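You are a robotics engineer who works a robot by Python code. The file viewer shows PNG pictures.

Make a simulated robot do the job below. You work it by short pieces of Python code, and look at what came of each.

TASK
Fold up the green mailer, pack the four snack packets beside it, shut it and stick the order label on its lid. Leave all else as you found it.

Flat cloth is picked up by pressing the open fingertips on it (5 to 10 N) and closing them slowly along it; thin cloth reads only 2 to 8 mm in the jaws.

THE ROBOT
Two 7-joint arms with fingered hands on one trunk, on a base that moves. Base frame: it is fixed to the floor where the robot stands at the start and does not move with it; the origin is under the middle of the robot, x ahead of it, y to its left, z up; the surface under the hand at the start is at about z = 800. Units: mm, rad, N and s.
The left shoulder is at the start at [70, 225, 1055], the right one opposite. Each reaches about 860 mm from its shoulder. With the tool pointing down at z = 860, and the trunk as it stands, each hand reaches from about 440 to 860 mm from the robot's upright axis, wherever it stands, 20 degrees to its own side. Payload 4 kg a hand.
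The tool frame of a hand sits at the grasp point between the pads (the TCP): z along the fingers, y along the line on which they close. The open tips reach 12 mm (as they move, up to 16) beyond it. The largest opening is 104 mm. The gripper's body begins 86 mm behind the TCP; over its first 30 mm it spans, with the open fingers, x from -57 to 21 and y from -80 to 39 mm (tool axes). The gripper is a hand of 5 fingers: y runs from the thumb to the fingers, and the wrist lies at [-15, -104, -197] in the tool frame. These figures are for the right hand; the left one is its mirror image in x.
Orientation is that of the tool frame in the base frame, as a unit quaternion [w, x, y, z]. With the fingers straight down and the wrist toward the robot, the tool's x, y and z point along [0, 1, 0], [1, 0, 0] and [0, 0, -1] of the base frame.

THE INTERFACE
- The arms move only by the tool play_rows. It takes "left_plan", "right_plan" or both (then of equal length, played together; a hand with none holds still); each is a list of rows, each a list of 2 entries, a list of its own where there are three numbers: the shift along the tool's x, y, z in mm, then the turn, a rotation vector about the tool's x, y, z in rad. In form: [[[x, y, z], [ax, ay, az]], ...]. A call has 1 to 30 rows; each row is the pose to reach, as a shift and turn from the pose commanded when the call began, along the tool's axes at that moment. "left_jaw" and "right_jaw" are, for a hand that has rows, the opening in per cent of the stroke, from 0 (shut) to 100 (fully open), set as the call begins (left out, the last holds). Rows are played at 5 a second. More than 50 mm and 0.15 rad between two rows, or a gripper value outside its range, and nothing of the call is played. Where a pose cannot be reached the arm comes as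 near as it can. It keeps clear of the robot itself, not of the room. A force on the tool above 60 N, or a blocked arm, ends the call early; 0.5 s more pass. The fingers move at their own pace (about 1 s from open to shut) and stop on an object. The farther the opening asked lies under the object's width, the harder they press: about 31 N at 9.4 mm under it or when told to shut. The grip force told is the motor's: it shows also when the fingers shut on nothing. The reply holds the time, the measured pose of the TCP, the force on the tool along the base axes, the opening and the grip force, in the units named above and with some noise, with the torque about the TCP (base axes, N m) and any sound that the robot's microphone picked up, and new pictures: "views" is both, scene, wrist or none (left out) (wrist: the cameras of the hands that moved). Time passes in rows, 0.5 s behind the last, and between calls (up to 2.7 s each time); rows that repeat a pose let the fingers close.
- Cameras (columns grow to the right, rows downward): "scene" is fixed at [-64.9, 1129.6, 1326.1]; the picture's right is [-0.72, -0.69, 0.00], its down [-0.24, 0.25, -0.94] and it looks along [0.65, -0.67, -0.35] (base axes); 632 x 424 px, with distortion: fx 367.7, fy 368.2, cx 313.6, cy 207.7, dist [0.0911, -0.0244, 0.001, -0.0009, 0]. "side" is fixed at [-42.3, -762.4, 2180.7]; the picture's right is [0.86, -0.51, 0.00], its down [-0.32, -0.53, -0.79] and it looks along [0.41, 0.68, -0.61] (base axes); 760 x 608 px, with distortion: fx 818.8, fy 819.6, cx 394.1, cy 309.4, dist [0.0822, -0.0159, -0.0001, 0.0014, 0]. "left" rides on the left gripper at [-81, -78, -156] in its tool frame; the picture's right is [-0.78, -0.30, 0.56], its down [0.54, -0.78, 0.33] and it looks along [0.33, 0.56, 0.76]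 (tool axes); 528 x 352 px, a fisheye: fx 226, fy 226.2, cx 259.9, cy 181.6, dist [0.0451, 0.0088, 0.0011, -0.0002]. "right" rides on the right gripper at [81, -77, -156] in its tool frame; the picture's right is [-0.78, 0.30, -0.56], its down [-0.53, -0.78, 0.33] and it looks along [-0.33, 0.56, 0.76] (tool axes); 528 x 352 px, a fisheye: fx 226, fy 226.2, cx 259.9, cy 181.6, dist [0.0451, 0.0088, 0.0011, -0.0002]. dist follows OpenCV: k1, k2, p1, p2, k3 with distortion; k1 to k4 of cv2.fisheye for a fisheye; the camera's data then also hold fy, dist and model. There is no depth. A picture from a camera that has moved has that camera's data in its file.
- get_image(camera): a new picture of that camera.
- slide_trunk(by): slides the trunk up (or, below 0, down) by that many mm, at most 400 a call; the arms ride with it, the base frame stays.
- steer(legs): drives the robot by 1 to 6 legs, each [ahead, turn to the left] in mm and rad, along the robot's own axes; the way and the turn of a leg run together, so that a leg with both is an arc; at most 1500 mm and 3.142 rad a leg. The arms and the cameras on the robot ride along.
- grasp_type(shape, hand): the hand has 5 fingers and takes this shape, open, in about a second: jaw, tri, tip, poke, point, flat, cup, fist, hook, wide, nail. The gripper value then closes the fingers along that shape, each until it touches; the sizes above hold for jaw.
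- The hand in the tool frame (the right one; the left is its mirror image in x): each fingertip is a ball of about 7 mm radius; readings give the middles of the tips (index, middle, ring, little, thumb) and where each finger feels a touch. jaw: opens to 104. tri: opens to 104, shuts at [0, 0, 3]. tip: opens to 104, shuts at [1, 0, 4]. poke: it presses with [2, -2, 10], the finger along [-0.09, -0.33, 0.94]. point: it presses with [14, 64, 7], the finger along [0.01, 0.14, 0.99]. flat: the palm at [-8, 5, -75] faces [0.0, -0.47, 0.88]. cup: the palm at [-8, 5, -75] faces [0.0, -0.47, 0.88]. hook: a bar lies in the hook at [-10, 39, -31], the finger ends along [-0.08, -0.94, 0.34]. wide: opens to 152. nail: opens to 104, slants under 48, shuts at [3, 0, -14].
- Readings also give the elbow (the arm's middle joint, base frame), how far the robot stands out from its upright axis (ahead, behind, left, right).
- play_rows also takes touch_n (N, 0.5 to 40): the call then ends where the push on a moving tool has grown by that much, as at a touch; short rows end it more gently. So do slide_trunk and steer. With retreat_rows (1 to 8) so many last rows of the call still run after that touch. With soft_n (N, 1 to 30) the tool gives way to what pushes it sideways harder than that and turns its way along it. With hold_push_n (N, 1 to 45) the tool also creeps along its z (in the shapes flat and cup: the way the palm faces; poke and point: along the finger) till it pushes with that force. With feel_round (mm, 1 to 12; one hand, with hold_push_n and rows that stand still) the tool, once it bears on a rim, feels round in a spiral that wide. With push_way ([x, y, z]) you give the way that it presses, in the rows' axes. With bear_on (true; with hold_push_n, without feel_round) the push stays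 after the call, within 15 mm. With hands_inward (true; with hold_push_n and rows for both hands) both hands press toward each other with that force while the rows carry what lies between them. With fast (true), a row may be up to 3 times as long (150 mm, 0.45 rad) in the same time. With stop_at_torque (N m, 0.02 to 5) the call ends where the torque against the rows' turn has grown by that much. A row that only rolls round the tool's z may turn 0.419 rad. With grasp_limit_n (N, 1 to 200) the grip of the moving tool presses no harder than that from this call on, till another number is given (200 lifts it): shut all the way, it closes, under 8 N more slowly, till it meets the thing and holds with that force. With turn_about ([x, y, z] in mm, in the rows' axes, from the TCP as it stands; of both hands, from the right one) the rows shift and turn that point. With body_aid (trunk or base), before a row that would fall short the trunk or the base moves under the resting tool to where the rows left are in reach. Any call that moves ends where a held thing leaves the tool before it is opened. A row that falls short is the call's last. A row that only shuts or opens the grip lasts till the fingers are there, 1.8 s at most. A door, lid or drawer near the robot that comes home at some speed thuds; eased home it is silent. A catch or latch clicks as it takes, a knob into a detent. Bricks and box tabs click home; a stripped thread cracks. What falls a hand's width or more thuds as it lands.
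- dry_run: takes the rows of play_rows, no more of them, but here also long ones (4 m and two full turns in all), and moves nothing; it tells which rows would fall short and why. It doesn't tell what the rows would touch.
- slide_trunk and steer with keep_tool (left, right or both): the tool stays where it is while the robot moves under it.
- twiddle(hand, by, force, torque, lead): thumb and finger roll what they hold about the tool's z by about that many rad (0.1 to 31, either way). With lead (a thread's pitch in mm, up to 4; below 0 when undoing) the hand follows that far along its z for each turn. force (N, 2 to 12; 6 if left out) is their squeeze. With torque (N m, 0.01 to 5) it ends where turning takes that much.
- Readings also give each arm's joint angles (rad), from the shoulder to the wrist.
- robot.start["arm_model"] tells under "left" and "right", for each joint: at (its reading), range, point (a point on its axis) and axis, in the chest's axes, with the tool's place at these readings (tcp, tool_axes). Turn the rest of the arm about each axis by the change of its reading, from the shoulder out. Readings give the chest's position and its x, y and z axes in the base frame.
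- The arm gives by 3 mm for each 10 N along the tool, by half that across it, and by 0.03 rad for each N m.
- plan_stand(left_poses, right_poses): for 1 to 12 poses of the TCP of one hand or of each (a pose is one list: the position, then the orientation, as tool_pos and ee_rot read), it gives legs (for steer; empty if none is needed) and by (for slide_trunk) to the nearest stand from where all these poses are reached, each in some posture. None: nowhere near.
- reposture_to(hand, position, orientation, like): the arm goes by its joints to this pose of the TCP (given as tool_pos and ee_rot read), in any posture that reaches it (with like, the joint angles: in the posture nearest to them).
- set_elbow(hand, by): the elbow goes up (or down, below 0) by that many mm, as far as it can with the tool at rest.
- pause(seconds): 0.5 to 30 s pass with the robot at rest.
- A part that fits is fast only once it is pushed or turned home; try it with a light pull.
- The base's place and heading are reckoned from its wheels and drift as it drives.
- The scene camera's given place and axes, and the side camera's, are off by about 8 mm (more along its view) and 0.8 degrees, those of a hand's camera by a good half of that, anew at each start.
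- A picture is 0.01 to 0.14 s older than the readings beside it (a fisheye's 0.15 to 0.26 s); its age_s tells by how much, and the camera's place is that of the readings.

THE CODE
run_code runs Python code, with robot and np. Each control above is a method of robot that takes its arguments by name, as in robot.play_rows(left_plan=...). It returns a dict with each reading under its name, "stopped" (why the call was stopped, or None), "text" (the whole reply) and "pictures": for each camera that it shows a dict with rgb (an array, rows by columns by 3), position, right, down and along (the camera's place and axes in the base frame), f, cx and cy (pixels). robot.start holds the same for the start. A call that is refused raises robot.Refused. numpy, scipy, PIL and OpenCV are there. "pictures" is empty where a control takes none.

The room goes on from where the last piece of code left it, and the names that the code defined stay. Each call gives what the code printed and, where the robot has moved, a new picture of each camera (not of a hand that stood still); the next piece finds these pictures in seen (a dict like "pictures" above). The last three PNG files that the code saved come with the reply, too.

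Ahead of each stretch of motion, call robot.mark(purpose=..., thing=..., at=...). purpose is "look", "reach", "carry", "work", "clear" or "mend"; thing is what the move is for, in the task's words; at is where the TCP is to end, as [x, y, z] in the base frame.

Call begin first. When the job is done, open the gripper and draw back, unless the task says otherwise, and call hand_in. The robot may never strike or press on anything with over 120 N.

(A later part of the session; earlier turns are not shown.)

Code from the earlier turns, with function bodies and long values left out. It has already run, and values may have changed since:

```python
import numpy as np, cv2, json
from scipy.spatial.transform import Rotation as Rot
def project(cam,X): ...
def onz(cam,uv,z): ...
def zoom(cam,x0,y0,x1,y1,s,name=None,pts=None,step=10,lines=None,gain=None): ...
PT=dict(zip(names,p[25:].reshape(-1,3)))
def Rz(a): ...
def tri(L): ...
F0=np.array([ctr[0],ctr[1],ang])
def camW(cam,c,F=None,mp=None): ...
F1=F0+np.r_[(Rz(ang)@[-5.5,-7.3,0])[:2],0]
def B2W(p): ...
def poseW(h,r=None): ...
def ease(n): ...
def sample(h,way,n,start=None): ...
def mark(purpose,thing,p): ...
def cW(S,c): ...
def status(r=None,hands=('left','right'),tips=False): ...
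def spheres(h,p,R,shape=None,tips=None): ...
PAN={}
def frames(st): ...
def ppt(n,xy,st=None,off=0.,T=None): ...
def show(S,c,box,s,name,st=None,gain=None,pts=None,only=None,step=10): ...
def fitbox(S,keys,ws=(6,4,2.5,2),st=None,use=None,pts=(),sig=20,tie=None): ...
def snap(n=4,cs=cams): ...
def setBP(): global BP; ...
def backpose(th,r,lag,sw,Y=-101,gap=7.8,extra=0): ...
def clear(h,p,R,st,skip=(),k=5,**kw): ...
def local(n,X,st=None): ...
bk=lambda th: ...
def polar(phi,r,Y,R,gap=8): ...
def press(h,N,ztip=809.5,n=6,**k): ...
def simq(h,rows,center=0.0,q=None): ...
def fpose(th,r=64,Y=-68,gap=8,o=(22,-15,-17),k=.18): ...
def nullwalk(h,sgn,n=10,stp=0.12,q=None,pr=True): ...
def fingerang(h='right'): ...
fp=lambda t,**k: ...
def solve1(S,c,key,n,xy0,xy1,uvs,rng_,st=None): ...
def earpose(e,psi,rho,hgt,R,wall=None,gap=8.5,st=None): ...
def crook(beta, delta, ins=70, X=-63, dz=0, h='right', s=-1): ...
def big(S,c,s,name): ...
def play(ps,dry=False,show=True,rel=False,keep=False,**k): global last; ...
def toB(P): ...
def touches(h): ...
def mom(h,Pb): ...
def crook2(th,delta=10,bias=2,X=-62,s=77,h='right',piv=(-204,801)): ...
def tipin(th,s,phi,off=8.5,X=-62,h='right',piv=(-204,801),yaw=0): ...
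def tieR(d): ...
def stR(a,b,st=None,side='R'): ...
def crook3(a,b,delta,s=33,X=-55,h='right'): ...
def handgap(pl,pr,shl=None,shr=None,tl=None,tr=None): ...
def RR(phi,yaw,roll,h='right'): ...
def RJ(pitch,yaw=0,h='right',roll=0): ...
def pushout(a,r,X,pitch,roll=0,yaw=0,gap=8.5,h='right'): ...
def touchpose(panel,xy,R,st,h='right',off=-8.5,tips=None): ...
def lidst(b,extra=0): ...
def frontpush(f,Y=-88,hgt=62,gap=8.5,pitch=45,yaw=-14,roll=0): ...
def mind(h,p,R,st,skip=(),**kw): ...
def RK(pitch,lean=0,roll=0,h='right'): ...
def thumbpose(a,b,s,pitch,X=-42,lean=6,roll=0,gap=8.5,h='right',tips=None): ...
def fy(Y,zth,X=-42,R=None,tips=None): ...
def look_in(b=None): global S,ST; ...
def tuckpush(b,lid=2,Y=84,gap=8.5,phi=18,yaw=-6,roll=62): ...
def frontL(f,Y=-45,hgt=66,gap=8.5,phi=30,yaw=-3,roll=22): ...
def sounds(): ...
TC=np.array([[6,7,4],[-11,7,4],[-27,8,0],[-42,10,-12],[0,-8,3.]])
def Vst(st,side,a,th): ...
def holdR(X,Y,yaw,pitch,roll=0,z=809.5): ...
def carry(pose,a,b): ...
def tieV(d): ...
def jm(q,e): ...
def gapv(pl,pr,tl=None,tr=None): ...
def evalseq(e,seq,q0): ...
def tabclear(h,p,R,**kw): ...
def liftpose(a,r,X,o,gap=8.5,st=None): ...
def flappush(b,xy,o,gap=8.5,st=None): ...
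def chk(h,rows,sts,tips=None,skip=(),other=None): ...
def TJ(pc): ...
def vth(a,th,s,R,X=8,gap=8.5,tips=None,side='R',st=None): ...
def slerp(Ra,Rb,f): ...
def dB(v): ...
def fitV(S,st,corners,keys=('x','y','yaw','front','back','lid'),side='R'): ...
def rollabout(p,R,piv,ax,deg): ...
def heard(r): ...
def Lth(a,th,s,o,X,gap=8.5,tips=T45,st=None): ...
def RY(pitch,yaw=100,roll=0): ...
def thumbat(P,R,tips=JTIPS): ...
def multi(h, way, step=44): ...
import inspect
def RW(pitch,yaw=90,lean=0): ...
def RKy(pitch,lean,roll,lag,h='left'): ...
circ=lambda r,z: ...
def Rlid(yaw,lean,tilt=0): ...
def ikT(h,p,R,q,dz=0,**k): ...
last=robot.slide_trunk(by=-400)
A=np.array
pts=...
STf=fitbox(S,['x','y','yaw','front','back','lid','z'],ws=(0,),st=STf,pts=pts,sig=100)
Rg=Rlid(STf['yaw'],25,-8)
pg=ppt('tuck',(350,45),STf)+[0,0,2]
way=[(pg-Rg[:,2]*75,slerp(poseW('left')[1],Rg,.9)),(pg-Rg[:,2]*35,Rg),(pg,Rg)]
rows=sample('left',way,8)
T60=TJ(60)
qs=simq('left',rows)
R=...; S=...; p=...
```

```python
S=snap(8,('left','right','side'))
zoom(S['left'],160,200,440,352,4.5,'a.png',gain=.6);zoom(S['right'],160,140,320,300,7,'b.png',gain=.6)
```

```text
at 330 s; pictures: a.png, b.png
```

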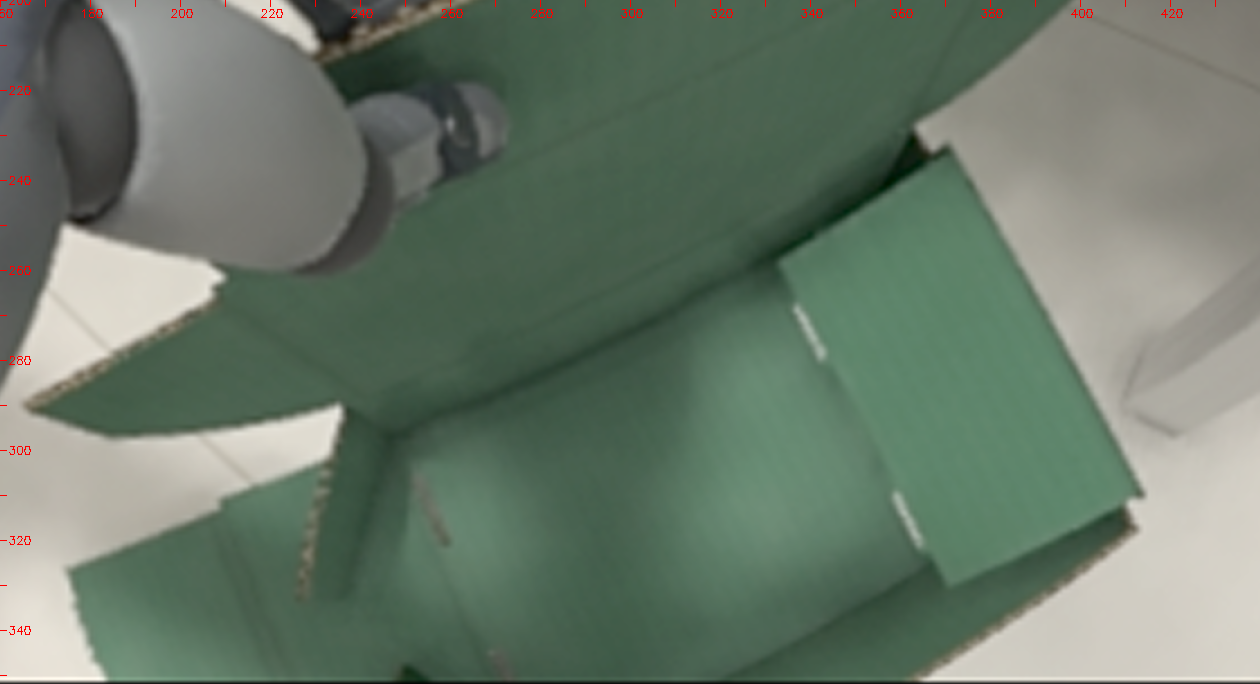

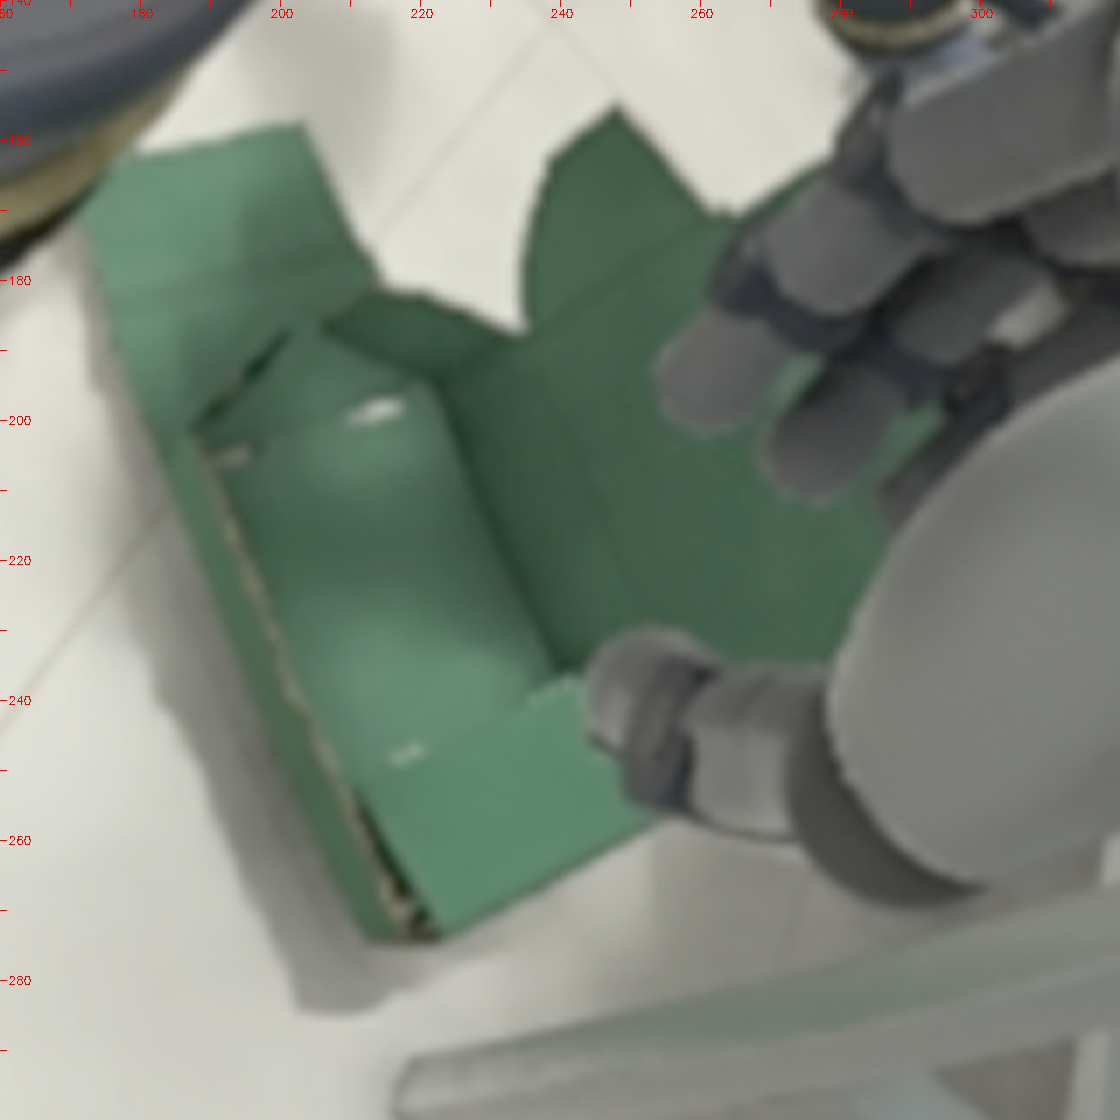

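```python
pts=[('left','inR',(71.6,-283.5),A([333,258.])),('left','inR',(-71.6,-283.5),A([370.5,330.5])),('left','outR',(78.5,-200),A([371,232.])),('left','outR',(-78.5,-200),A([414,310.])),('left','front',(-155.7,-118.5),A([413,318.])),
('left','inL',(71.6,283.5),A([175,326.5])),('left','flapL',(275,179.7),A([166,290.])),('left','flapR',(275,-179.7),A([416,174.])),('left','base',(77.5,120.5),A([246,297.])),('left','back',(155.5,118.5),A([236.5,290])),('left','back',(155.5,-118.5),A([363,228.])),('left','tuck',(372.5,-100),A([396,140.])),
('right','inL',(71.6,283.5),A([203,157.5])),('right','flapL',(275,179.7),A([248,155.])),('right','back',(155.5,118.5),A([235,187.5])),('right','front',(-155.7,118.5),A([187,201.5])),('right','base',(-77.5,-120.5),A([212.5,274])),('right','outR',(-78.5,-200),A([224,273.])),('right','inR',(-71.6,-283.5),A([211,251.])),('right','inR',(71.6,-283.5),A([241,236.]))]
st={**STf,'z':50,'pitch':15,'back':75,'topR':20,'inR':90}
STh=fitbox(S,['x','y','z','yaw','pitch','roll','front','back','lid','outR','inR'],ws=(0,),st=st,pts=pts,sig=200,tie=tieV)
for c,n,xy,uv in pts: print(c,n,(project(cW(S,c),ppt(n,xy,STh))-uv).round(1),end='; ')
print('\ntheta',STh['topR']+STh['inR'],'low corners',[ppt('base',xy,STh).round(0).tolist() for xy in ((-77.5,-120),(-77.5,120),(77.5,120))],ppt('inL',(-71.6,283.5),STh).round(0))
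show(S,'left',(160,130,440,352),4,'a.png',st=STh,gain=.6);show(S,'right',(160,140,320,300),7,'b.png',st=STh,gain=.6)
```

```text
{'x': -217.0, 'y': -12.7, 'z': 44.7, 'yaw': 58.6, 'pitch': 10.9, 'roll': 1.2, 'front': 82.1, 'back': 82.0, 'lid': 1.3, 'outR': 89.6, 'inR': 98.6} med res 0.29
  edges {}
left inR [-0.3 -0.6]; left inR [ 0.8 -0. ]; left outR [-2.9 -0.3]; left outR [-0.1  1.6]; left front [ 1.7 -0.6]; left inL [-1.6 -0.6]; left flapL [-0.4  0. ]; left flapR [-0.6 -0.4]; left base [ 0.4 -0.2]; left back [ 0.3 -0.9]; left back [0.5 0. ]; left tuck [-0.2  0.5]; right inL [ 0.3 -0.4]; right flapL [-0.8 -0.1]; right back [-1.9  0.3]; right front [-0.  -1.1]; right base [-1.5  1.7]; right outR [-2.2  1.5]; right inR [-0.7  1.7]; right inR [4.7 0.6]; 
theta 115.94908114738678 low corners [[-154.0, -140.0, 27.0], [-359.0, -16.0, 33.0], [-280.0, 114.0, 62.0]] [-496.   74.   39.]
at 330 s; pictures: a.png, b.png
```

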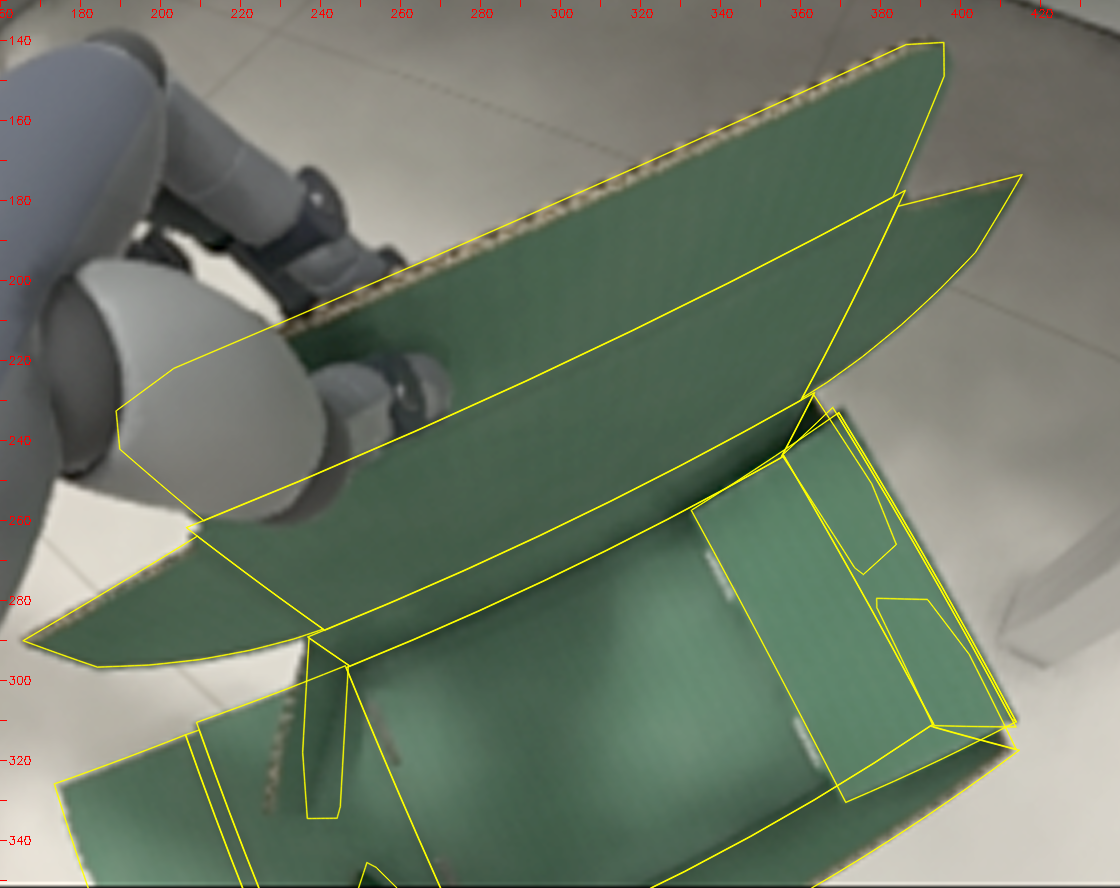

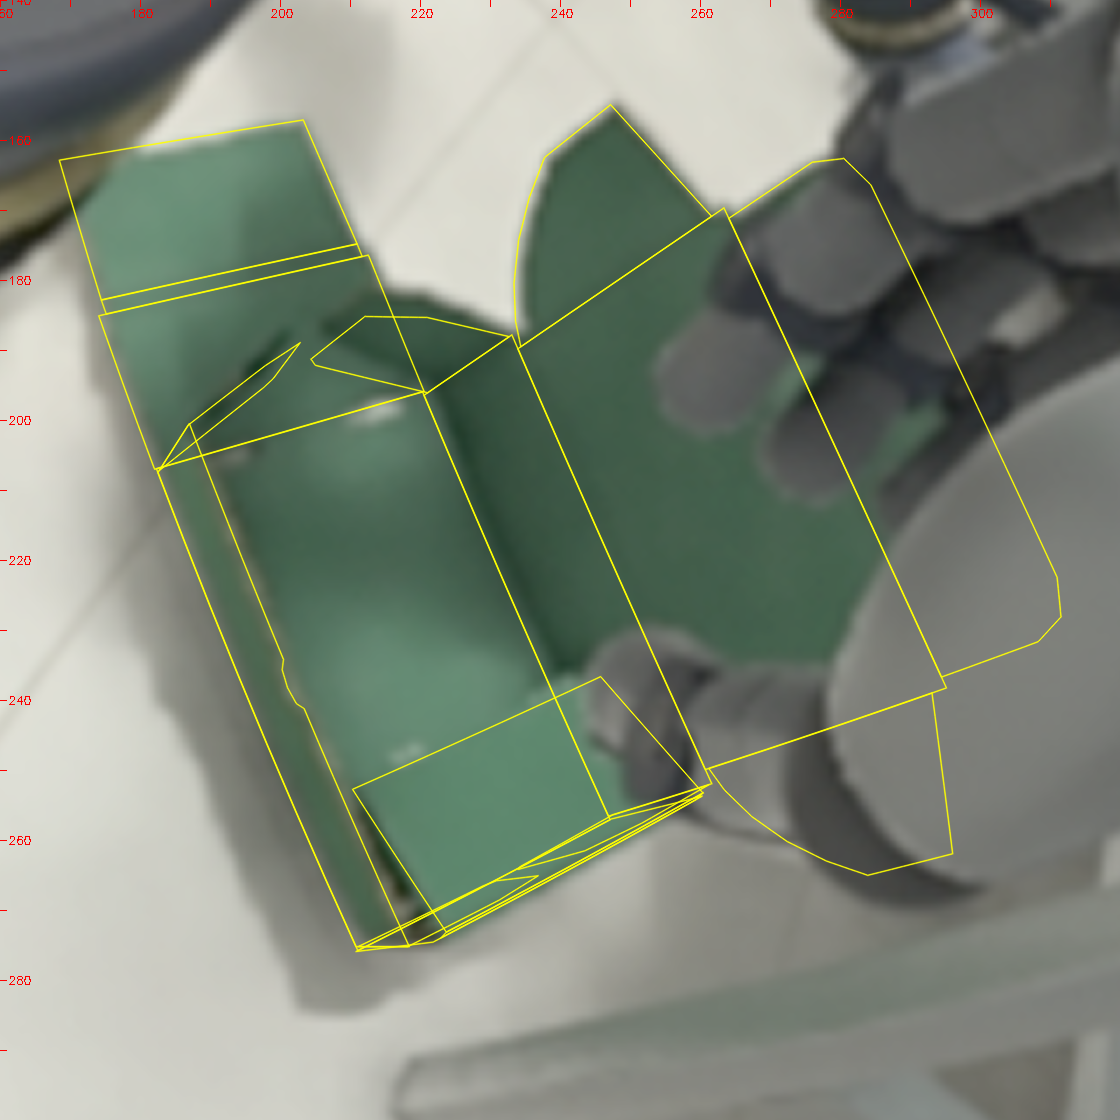

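```python
p0,R0=poseW('left')
def allpts(st):
    T=frames(st);o=[]
    for n,d in PAN.items():
        P=d['poly'];Q=np.concatenate([P[i]*(1-f)+P[(i+1)%len(P)]*f for i in range(len(P)) for f in np.linspace(0,1,6)[:-1,None]]).reshape(-1,2)
        o.append(ppt(n,Q,T=T))
    return np.concatenate(o)
BXT=(allpts(STh)-p0)@R0
def yawd(d): return Rz(np.radians(d-53.7))@R0
way=[(A([-217,60,335.]),yawd(38)),(A([-240,52,385.]),yawd(16)),(A([-268,42,480.]),yawd(0)),(A([-280,32,620.]),yawd(-5)),(A([-300,30,785.]),yawd(-5))]
rows=sample('left',way,30);qs=simq('left',rows)
nR,PR,rR_=spheres('right',*poseW('right'))
for (p,R),(q,e,_) in zip(rows,qs):
    P=p+BXT@R.T;base=np.maximum(np.hypot(P[:,0]+737.8,P[:,1]+3.4)-265,P[:,2]-255).min()
    leg=np.hypot(np.maximum(abs(P[:,0]+77)-18,0),np.maximum(abs(P[:,1]+175)-18,0)).min()
    n,H,r=spheres('left',p,R,tips=TC);top=(np.hypot(np.maximum(-197-H[:,0],0),np.maximum(abs(H[:,2]-785)-15,0))-r).min()
    rh=(np.linalg.norm(P[:,None]-PR[None],axis=2)-rR_).min()
    print(p.round(0),'jm %.2f base %.0f leg %.0f hand-table %.0f box Xmax %.0f zmin %.0f righthand %.0f'%(jm(q,e),base,leg,top,P[:,0].max(),P[:,2].min(),rh))
```

```text
[-219.   60.  331.] jm 0.22 base -7 leg 60 hand-table 254 box Xmax -30 zmin 27 righthand 393
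[-218.   60.  332.] jm 0.26 base 1 leg 66 hand-table 255 box Xmax -36 zmin 28 righthand 388
[-217.   60.  333.] jm 0.32 base 12 leg 70 hand-table 256 box Xmax -44 zmin 29 righthand 380
[-217.   60.  334.] jm 0.38 base 24 leg 61 hand-table 256 box Xmax -54 zmin 30 righthand 372
[-217.   60.  336.] jm 0.44 base 38 leg 51 hand-table 256 box Xmax -64 zmin 31 righthand 364
[-219.   59.  340.] jm 0.50 base 51 leg 40 hand-table 255 box Xmax -77 zmin 36 righthand 353
[-222.   58.  346.] jm 0.52 base 63 leg 30 hand-table 251 box Xmax -92 zmin 42 righthand 339
[-227.   57.  356.] jm 0.48 base 70 leg 27 hand-table 247 box Xmax -109 zmin 52 righthand 323
[-232.   55.  367.] jm 0.44 base 66 leg 36 hand-table 241 box Xmax -128 zmin 62 righthand 306
[-237.   53.  379.] jm 0.40 base 62 leg 52 hand-table 235 box Xmax -147 zmin 75 righthand 289
[-243.   51.  392.] jm 0.36 base 60 leg 71 hand-table 228 box Xmax -166 zmin 88 righthand 271
[-249.   49.  409.] jm 0.32 base 58 leg 91 hand-table 219 box Xmax -186 zmin 105 righthand 253
[-256.   47.  429.] jm 0.28 base 55 leg 112 hand-table 210 box Xmax -207 zmin 125 righthand 234
[-262.   45.  450.] jm 0.24 base 51 leg 131 hand-table 200 box Xmax -223 zmin 146 righthand 218
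[-267.   43.  472.] jm 0.21 base 46 leg 144 hand-table 191 box Xmax -234 zmin 168 righthand 200
[-270.   41.  494.] jm 0.19 base 43 leg 151 hand-table 178 box Xmax -241 zmin 190 righthand 180
[-272.   39.  516.] jm 0.17 base 40 leg 156 hand-table 162 box Xmax -247 zmin 212 righthand 162
[-274.   37.  538.] jm 0.17 base 46 leg 160 hand-table 142 box Xmax -252 zmin 234 righthand 146
[-275.   35.  560.] jm 0.16 base 62 leg 164 hand-table 123 box Xmax -256 zmin 256 righthand 131
[-277.   34.  583.] jm 0.17 base 60 leg 166 hand-table 104 box Xmax -259 zmin 279 righthand 118
[-279.   32.  605.] jm 0.17 base 58 leg 169 hand-table 87 box Xmax -262 zmin 301 righthand 110
[-281.   32.  627.] jm 0.18 base 69 leg 171 hand-table 73 box Xmax -264 zmin 323 righthand 104
[-283.   31.  649.] jm 0.20 base 90 leg 173 hand-table 64 box Xmax -266 zmin 345 righthand 101
[-285.   31.  671.] jm 0.22 base 112 leg 176 hand-table 58 box Xmax -269 zmin 367 righthand 100
[-288.   31.  693.] jm 0.24 base 134 leg 178 hand-table 56 box Xmax -271 zmin 389 righthand 100
[-291.   30.  715.] jm 0.27 base 156 leg 181 hand-table 58 box Xmax -274 zmin 411 righthand 101
[-294.   30.  738.] jm 0.31 base 178 leg 184 hand-table 59 box Xmax -277 zmin 433 righthand 103
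[-297.   30.  760.] jm 0.35 base 201 leg 186 hand-table 62 box Xmax -280 zmin 456 righthand 107
[-299.   30.  776.] jm 0.37 base 217 leg 189 hand-table 64 box Xmax -282 zmin 472 righthand 113
[-300.   30.  785.] jm 0.36 base 226 leg 190 hand-table 67 box Xmax -283 zmin 481 righthand 117
at 330 s; pictures: none, as the robot has not moved
```

```python
mark('mend','green mailer back to the table',rows[-1][0])
play({'left':rows},rel=True);print(heard(last))
```

```text
t 336.2 stopped: None {'left_touch': [[-6.0, 0.8, 4.0], [11.9, -1.0, 2.8], [27.1, -2.0, 0.4], [40.5, -4.7, -13.4], [0.4, -2.9, 2.1]]}
  left jaw p [-301.4   26.4  784.8] ypr [ -4.7   7.7 -25.2] F [ 0.2 -0.7 -1.3] w 0.0 g 30.8 q [ 1.72  0.57 -0.88  2.12  1.34 -1.67  1.51]
    tips [[-297.5, 19.1, 784.6], [-308.3, 25.5, 782.4]]
[]
at 336 s; pictures: scene, left, side
```

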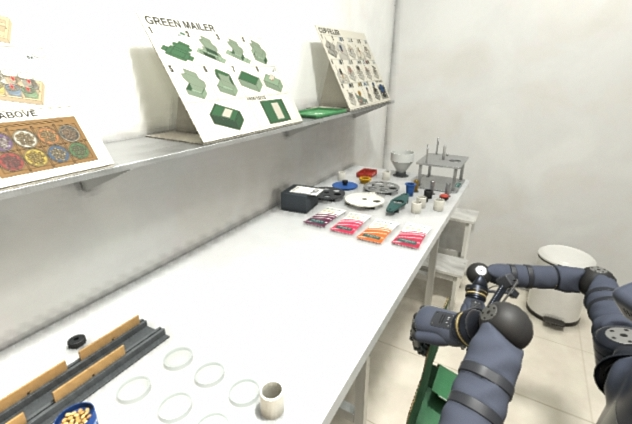

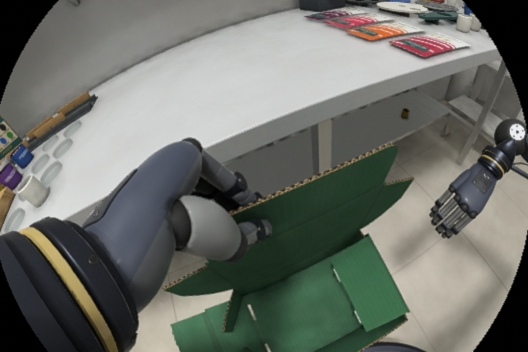

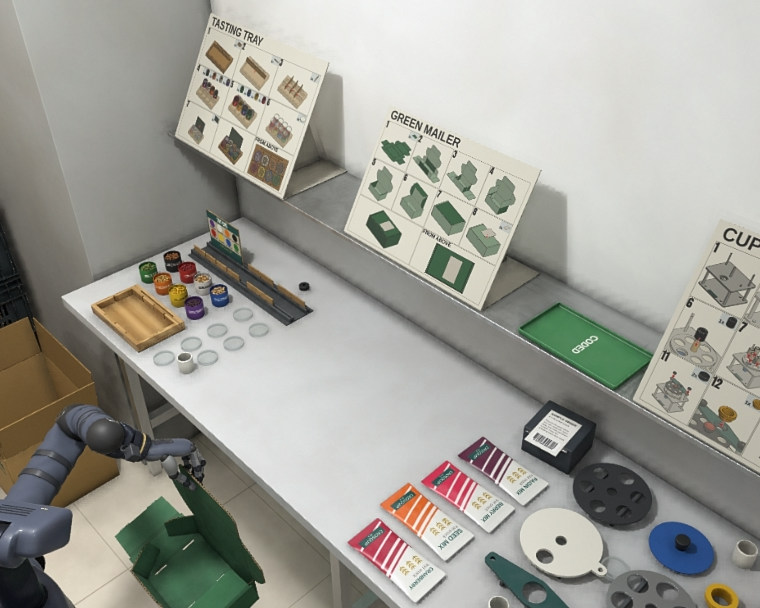

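```python
last=robot.slide_trunk(by=400);status();print(heard(last),last['chest position'])
S=snap(4)
def carried(st,p0,R0,p1,R1):
    # box state after the hand went from pose 0 to pose 1
    Rb,t=frames(st)['base'];M=R1@R0.T;Rn=M@Rb;tn=p1+M@(t-p0)
    e=Rot.from_matrix(Rn).as_euler('ZYX',degrees=True)
    return {**st,'x':tn[0],'y':tn[1],'z':tn[2],'yaw':e[0],'pitch':-e[1],'roll':e[2]}
st=carried(STh,p0,R0,*poseW('left'));print({k:round(float(st[k]),1) for k in ('x','y','z','yaw','pitch','roll')})
st=fitbox(S,['x','y','z','yaw','pitch','roll','back','lid','front'],st=st,ws=(8,6,4,2.5),use=['side','scene'])
show(S,'side',(40,290,300,560),4,'a.png',st=st);show(S,'scene',(370,120,600,400),4,'b.png',st=st)
```

```text
t 341.5 stopped: None {'left_touch': [[-5.9, 0.9, 4.9], [9.9, -1.0, 4.0], [27.1, -2.6, 0.9], [40.6, -4.3, -13.2], [0.2, -2.8, 3.3]]}
  left jaw p [-302.    26.6 1183.9] ypr [ -4.7   7.9 -25.2] F [-0.4 -0.3 -0.8] w 0.0 g 31.4 q [ 1.74  0.58 -0.9   2.12  1.35 -1.66  1.51]
  right jaw p [-362.2 -322.2  926.9] ypr [101.5  13.9  -6.5] F [0.1 0.5 0.5] w 28.7 g 0.1 q [ 1.2   1.58 -1.26  1.92  2.44 -1.32 -1.58]
[] [-215.6, 348.1, 1112.5]
{'x': -363.2, 'y': -14.7, 'z': 897.6, 'yaw': 0.2, 'pitch': 10.8, 'roll': 1.2}
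{'x': -347.8, 'y': -12.9, 'z': 892.1, 'yaw': -0.4, 'pitch': 15.0, 'roll': 0.8, 'back': 80.6, 'lid': 0.2, 'front': 82.2} med res 0.33
  edges {'base': 26, 'front': 40, 'back': 18, 'lid': 13, 'tuck': 39, 'flapL': 34, 'earFL': 12, 'earBL': 10, 'inL': 48, 'flapR': 24, 'earFR': 9, 'earBR': 8, 'outR': 26, 'outL': 18}
at 342 s; pictures: scene, right, left, side, a.png, b.png
```

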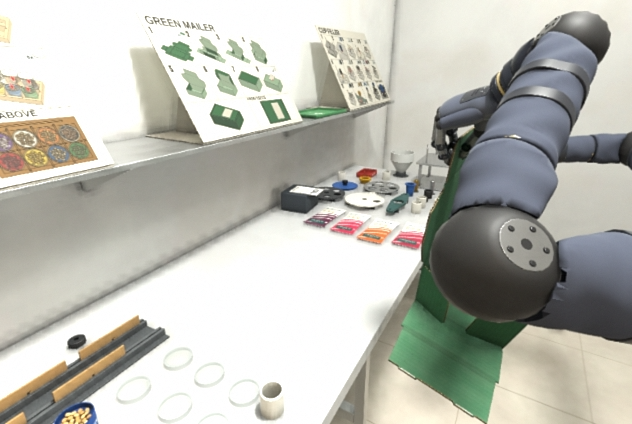

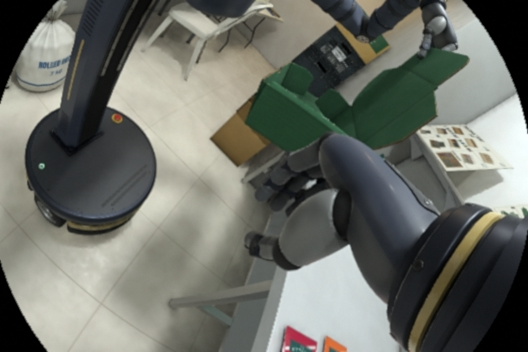

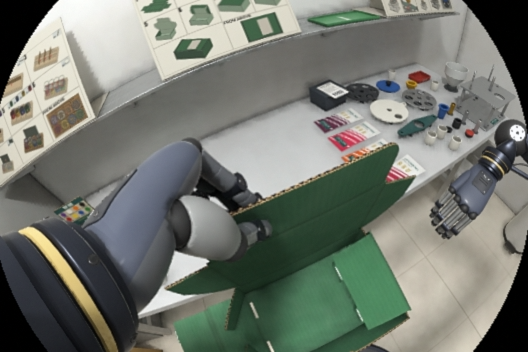

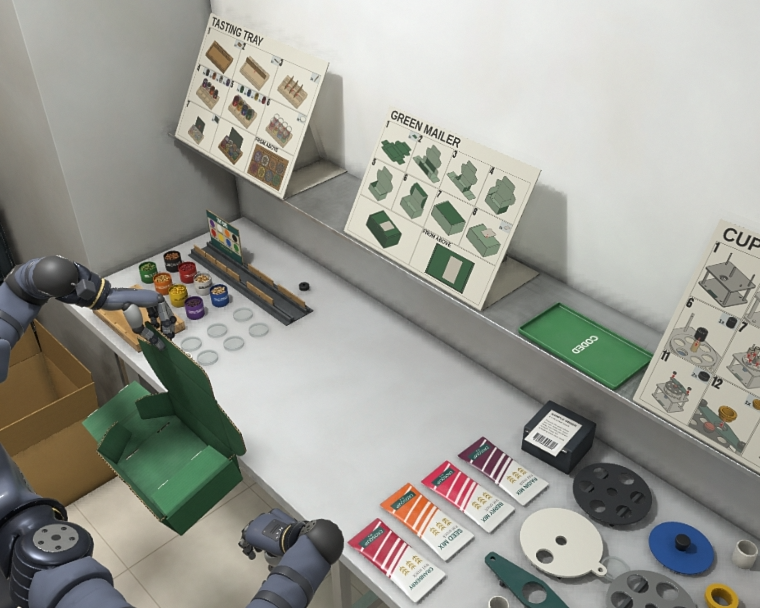

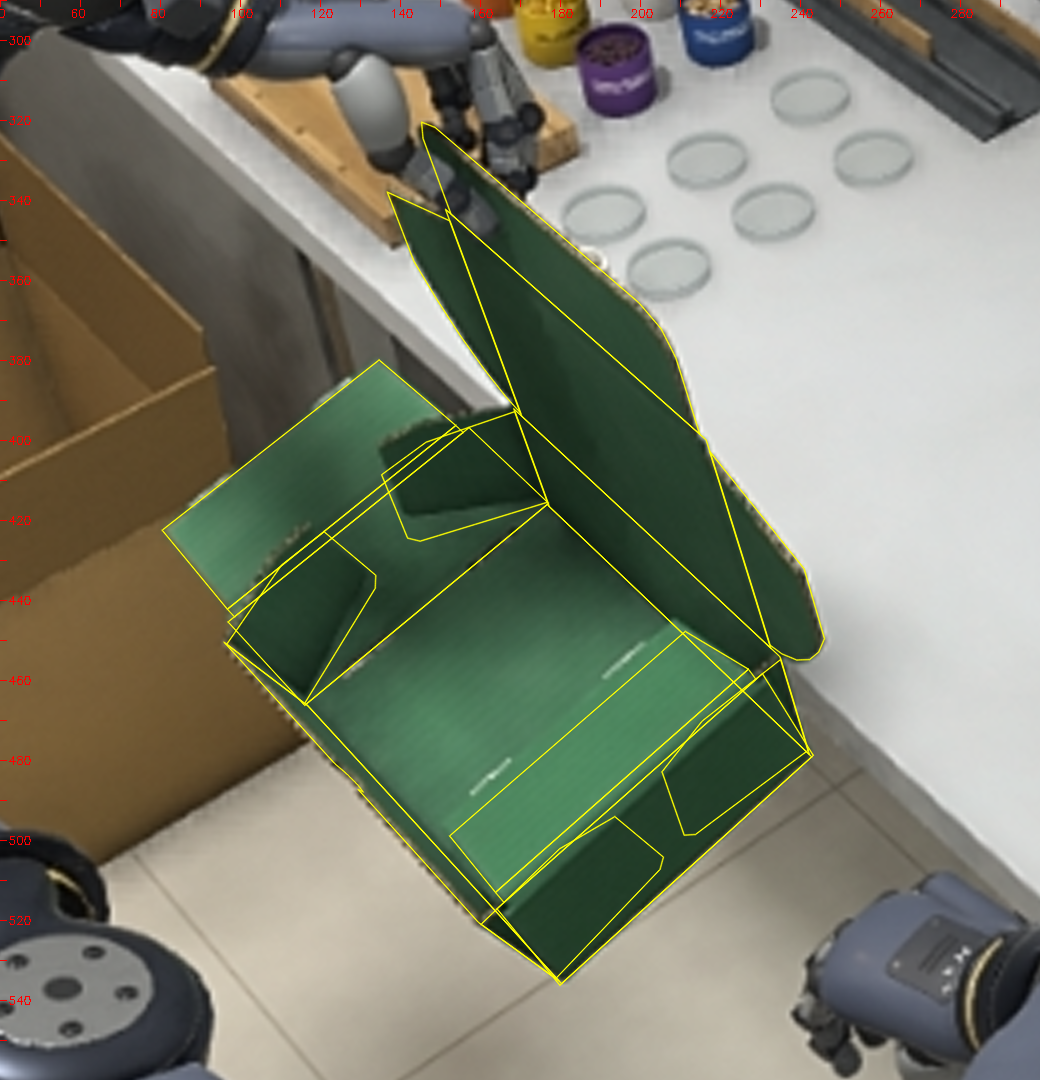

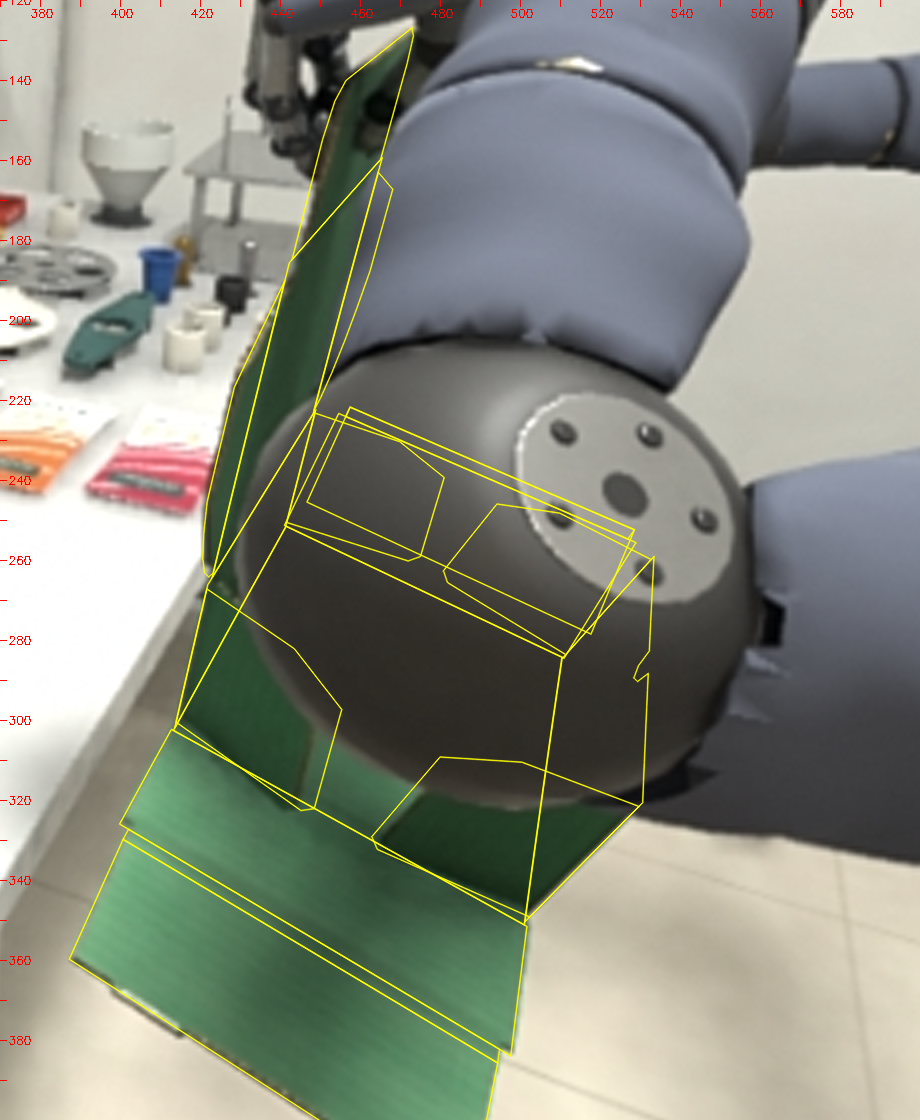

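```python
STh=dict(st);STh.update(earFL=56,earBL=55,topR=16.5,inR=93.5);pH,RHd=poseW('left')
mark('mend','green mailer back to the table',[-215,-40,1184])
last=robot.steer(legs=[[0,-1.08],[294,0],[0,1.513]]);status();print(heard(last))
print(B2W([*last['robot x, y, heading'][:2],0]).round(0),np.degrees(last['robot x, y, heading'][2]-F1[2]))
S=snap(4)
sh=carried(STh,pH,RHd,*poseW('left'));print({k:round(float(sh[k]),1) for k in ('x','y','z','yaw','pitch','roll')})
st=fitbox(S,['x','y','z','yaw','pitch','roll','back','lid','front'],st=sh,ws=(10,8,6,4,2.5),use=['side','scene'])
show(S,'side',(130,300,390,580),4,'a.png',st=st);show(S,'scene',(290,100,520,380),4,'b.png',st=st)
```

```text
t 350.1 stopped: None {'left_touch': [[-5.9, 1.6, 4.4], [10.8, -2.6, 3.7], [26.9, -4.2, 0.9], [41.0, -6.0, -13.2], [-0.2, -2.9, 2.7]]}
  left jaw p [-212.5  -78.2 1185.1] ypr [ 15.9   8.1 -25.2] F [ 0.4  0.1 -0.7] w 0.0 g 31.7 q [ 1.74  0.58 -0.9   2.12  1.35 -1.66  1.51]
  right jaw p [-146.4 -425.1  928.2] ypr [122.1  13.9  -6.5] F [-1.1 -0.  -0.2] w 28.7 g 0.1 q [ 1.2   1.58 -1.26  1.92  2.44 -1.32 -1.58]
[]
[-610. -261.    0.] 21.71554874699977
{'x': -240.1, 'y': -131.0, 'z': 893.1, 'yaw': 20.3, 'pitch': 15.3, 'roll': 0.8}
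{'x': -233.2, 'y': -134.7, 'z': 893.3, 'yaw': 22.2, 'pitch': 16.7, 'roll': 1.8, 'back': 79.4, 'lid': 0.9, 'front': 81.5} med res 0.26
  edges {'base': 77, 'front': 66, 'back': 41, 'lid': 12, 'tuck': 35, 'flapL': 32, 'earFL': 11, 'earBL': 7, 'outL': 29, 'inL': 47, 'flapR': 46, 'earFR': 5, 'earBR': 13, 'outR': 31, 'topR': 11, 'inR': 14}
at 350 s; pictures: scene, right, left, side, a.png, b.png
```

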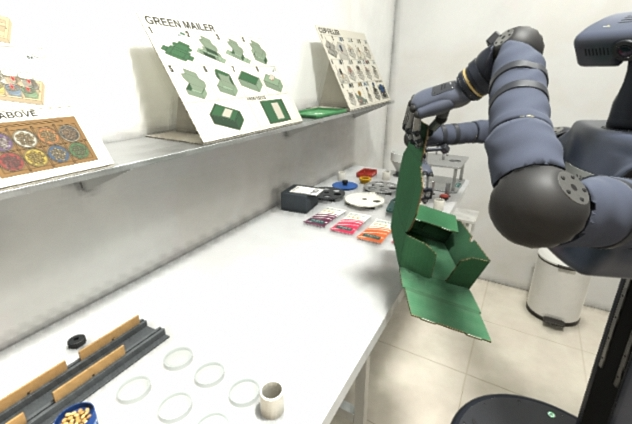

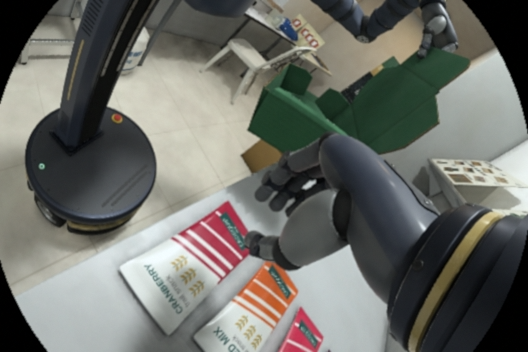

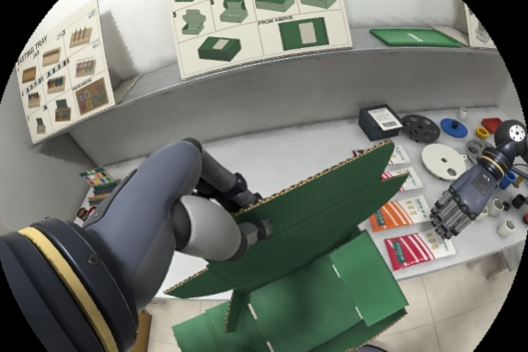

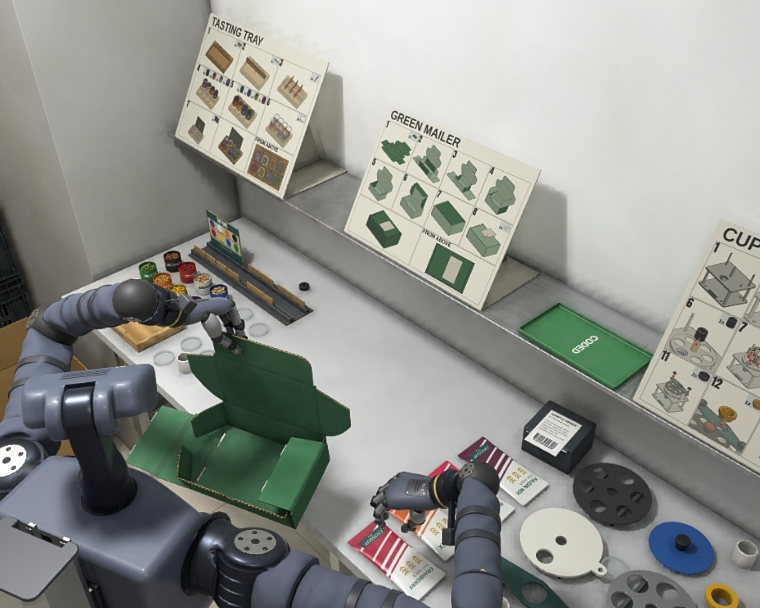

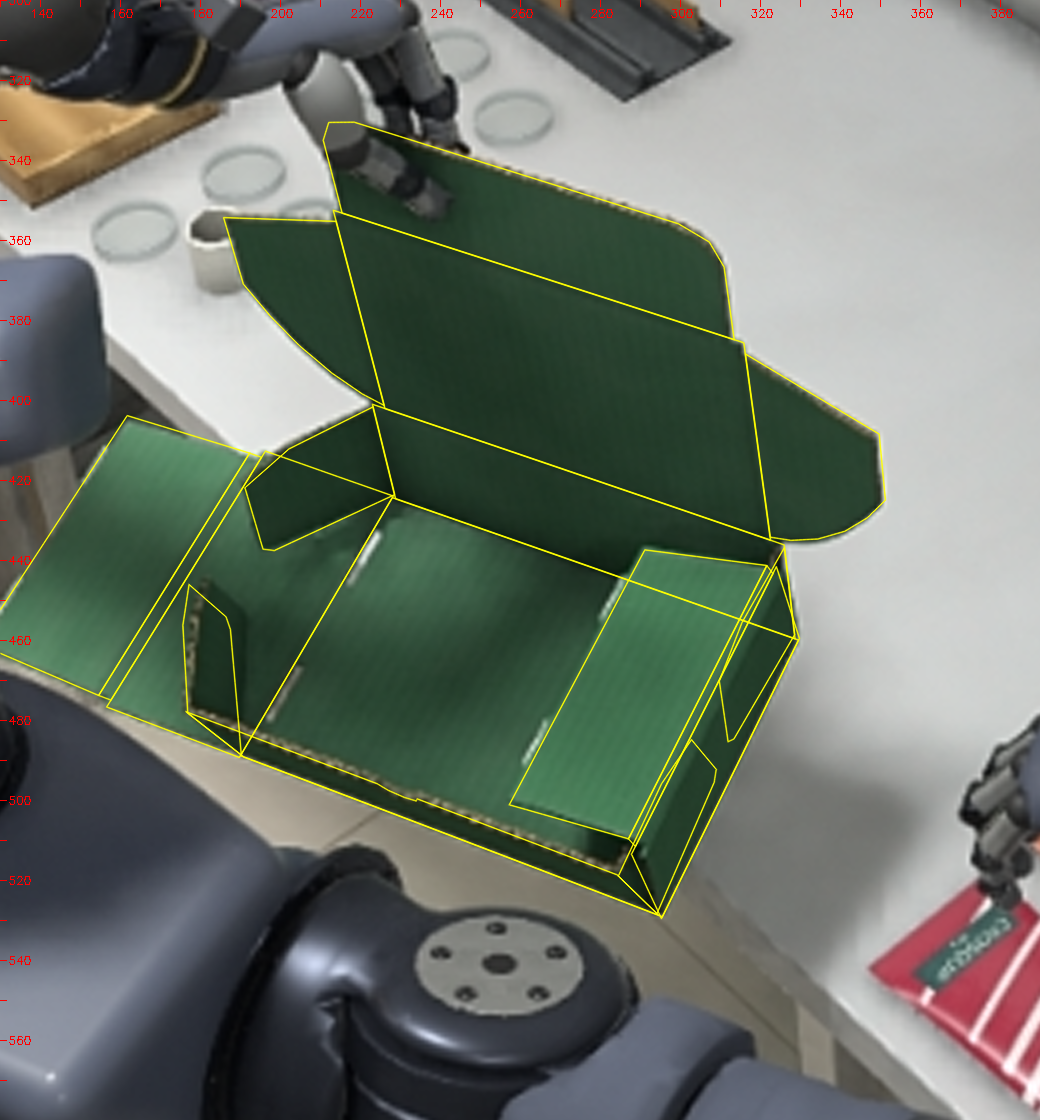

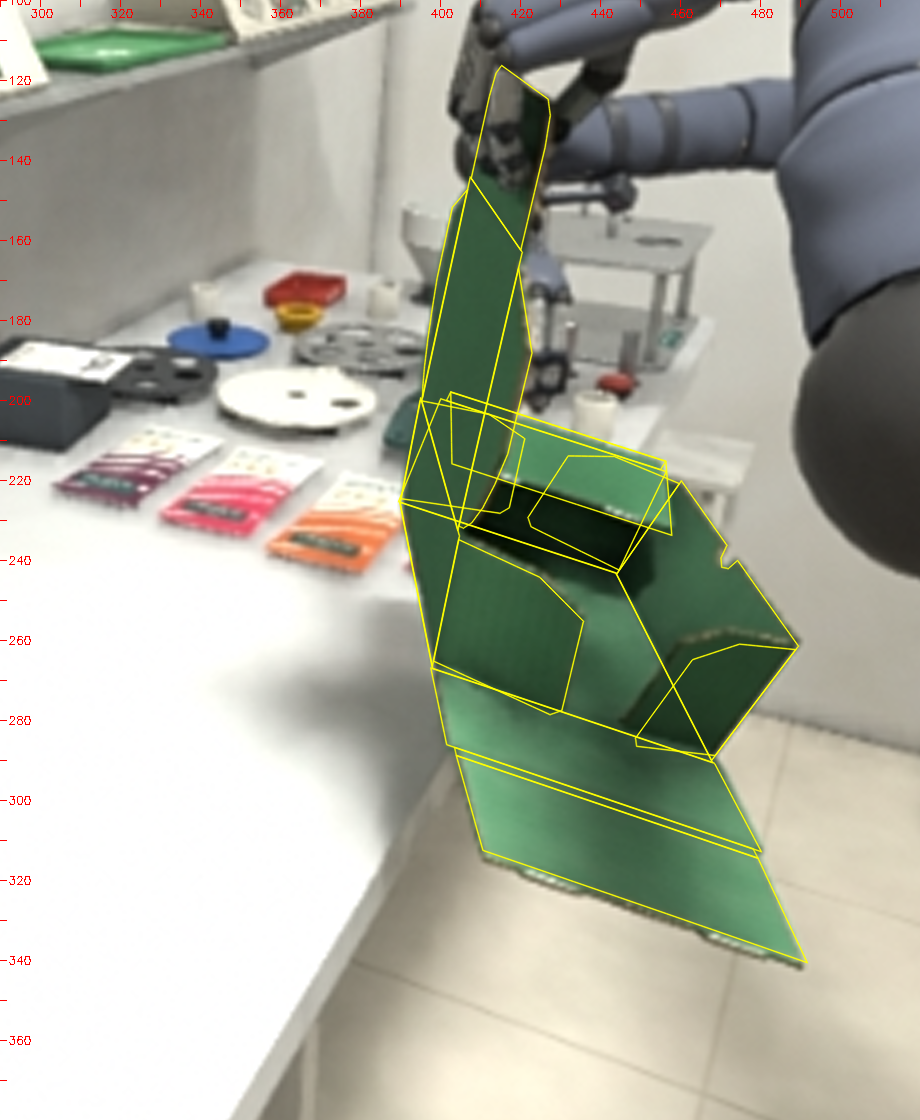

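```python
sF=dict(st)
sH=fitbox(S,['x','y','z','yaw','pitch','roll'],st=sF,ws=(10,8,6,4,2.5),use=['left','right'])
print([k for k in PT]);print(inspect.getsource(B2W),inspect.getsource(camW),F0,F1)
def F0W(P): return (np.asarray(P,float)-[F0[0],F0[1],0])@Rz(F0[2])
PK={i:np.array([F0W(PT['P%d%s'%(i,c)]) for c in 'abcd']) for i in (1,2,3,4)};LB=np.array([F0W(PT['L'+c]) for c in 'abcd'])
for i in PK: print(i,PK[i].round(0).tolist())
print(LB.round(0).tolist())
L=lambda c:[project(cW(S,c),np.r_[P,P[:1]]) for P in list(PK.values())+[LB]]
zoom(S['right'],100,180,350,352,4,'a.png',lines=L('right'));zoom(S['left'],340,90,500,290,5,'b.png',lines=L('left'))
```

```text
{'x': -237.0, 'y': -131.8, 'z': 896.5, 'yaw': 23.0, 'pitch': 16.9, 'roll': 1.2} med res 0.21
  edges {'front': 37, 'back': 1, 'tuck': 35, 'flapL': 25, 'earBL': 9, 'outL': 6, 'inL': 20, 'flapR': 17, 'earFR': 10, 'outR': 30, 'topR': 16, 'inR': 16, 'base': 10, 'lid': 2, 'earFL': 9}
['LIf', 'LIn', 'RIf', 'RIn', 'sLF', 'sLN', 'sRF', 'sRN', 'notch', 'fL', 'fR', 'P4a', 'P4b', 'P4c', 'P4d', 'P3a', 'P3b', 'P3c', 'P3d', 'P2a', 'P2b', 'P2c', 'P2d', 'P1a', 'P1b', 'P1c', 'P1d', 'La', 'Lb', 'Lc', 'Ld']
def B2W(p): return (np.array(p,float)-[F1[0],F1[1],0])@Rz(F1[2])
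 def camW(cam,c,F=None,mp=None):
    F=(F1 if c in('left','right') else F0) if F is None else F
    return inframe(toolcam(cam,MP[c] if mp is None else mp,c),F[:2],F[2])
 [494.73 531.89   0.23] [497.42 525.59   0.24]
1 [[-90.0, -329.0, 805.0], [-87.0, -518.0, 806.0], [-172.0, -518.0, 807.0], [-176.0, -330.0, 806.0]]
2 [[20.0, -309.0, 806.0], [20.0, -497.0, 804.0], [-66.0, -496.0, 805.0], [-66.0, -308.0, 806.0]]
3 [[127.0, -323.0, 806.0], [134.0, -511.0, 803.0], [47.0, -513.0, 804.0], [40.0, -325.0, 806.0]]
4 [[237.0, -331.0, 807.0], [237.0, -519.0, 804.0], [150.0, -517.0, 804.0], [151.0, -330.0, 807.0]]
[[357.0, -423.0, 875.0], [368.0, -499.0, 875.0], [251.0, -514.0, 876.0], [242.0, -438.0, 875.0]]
at 350 s; pictures: a.png, b.png
```

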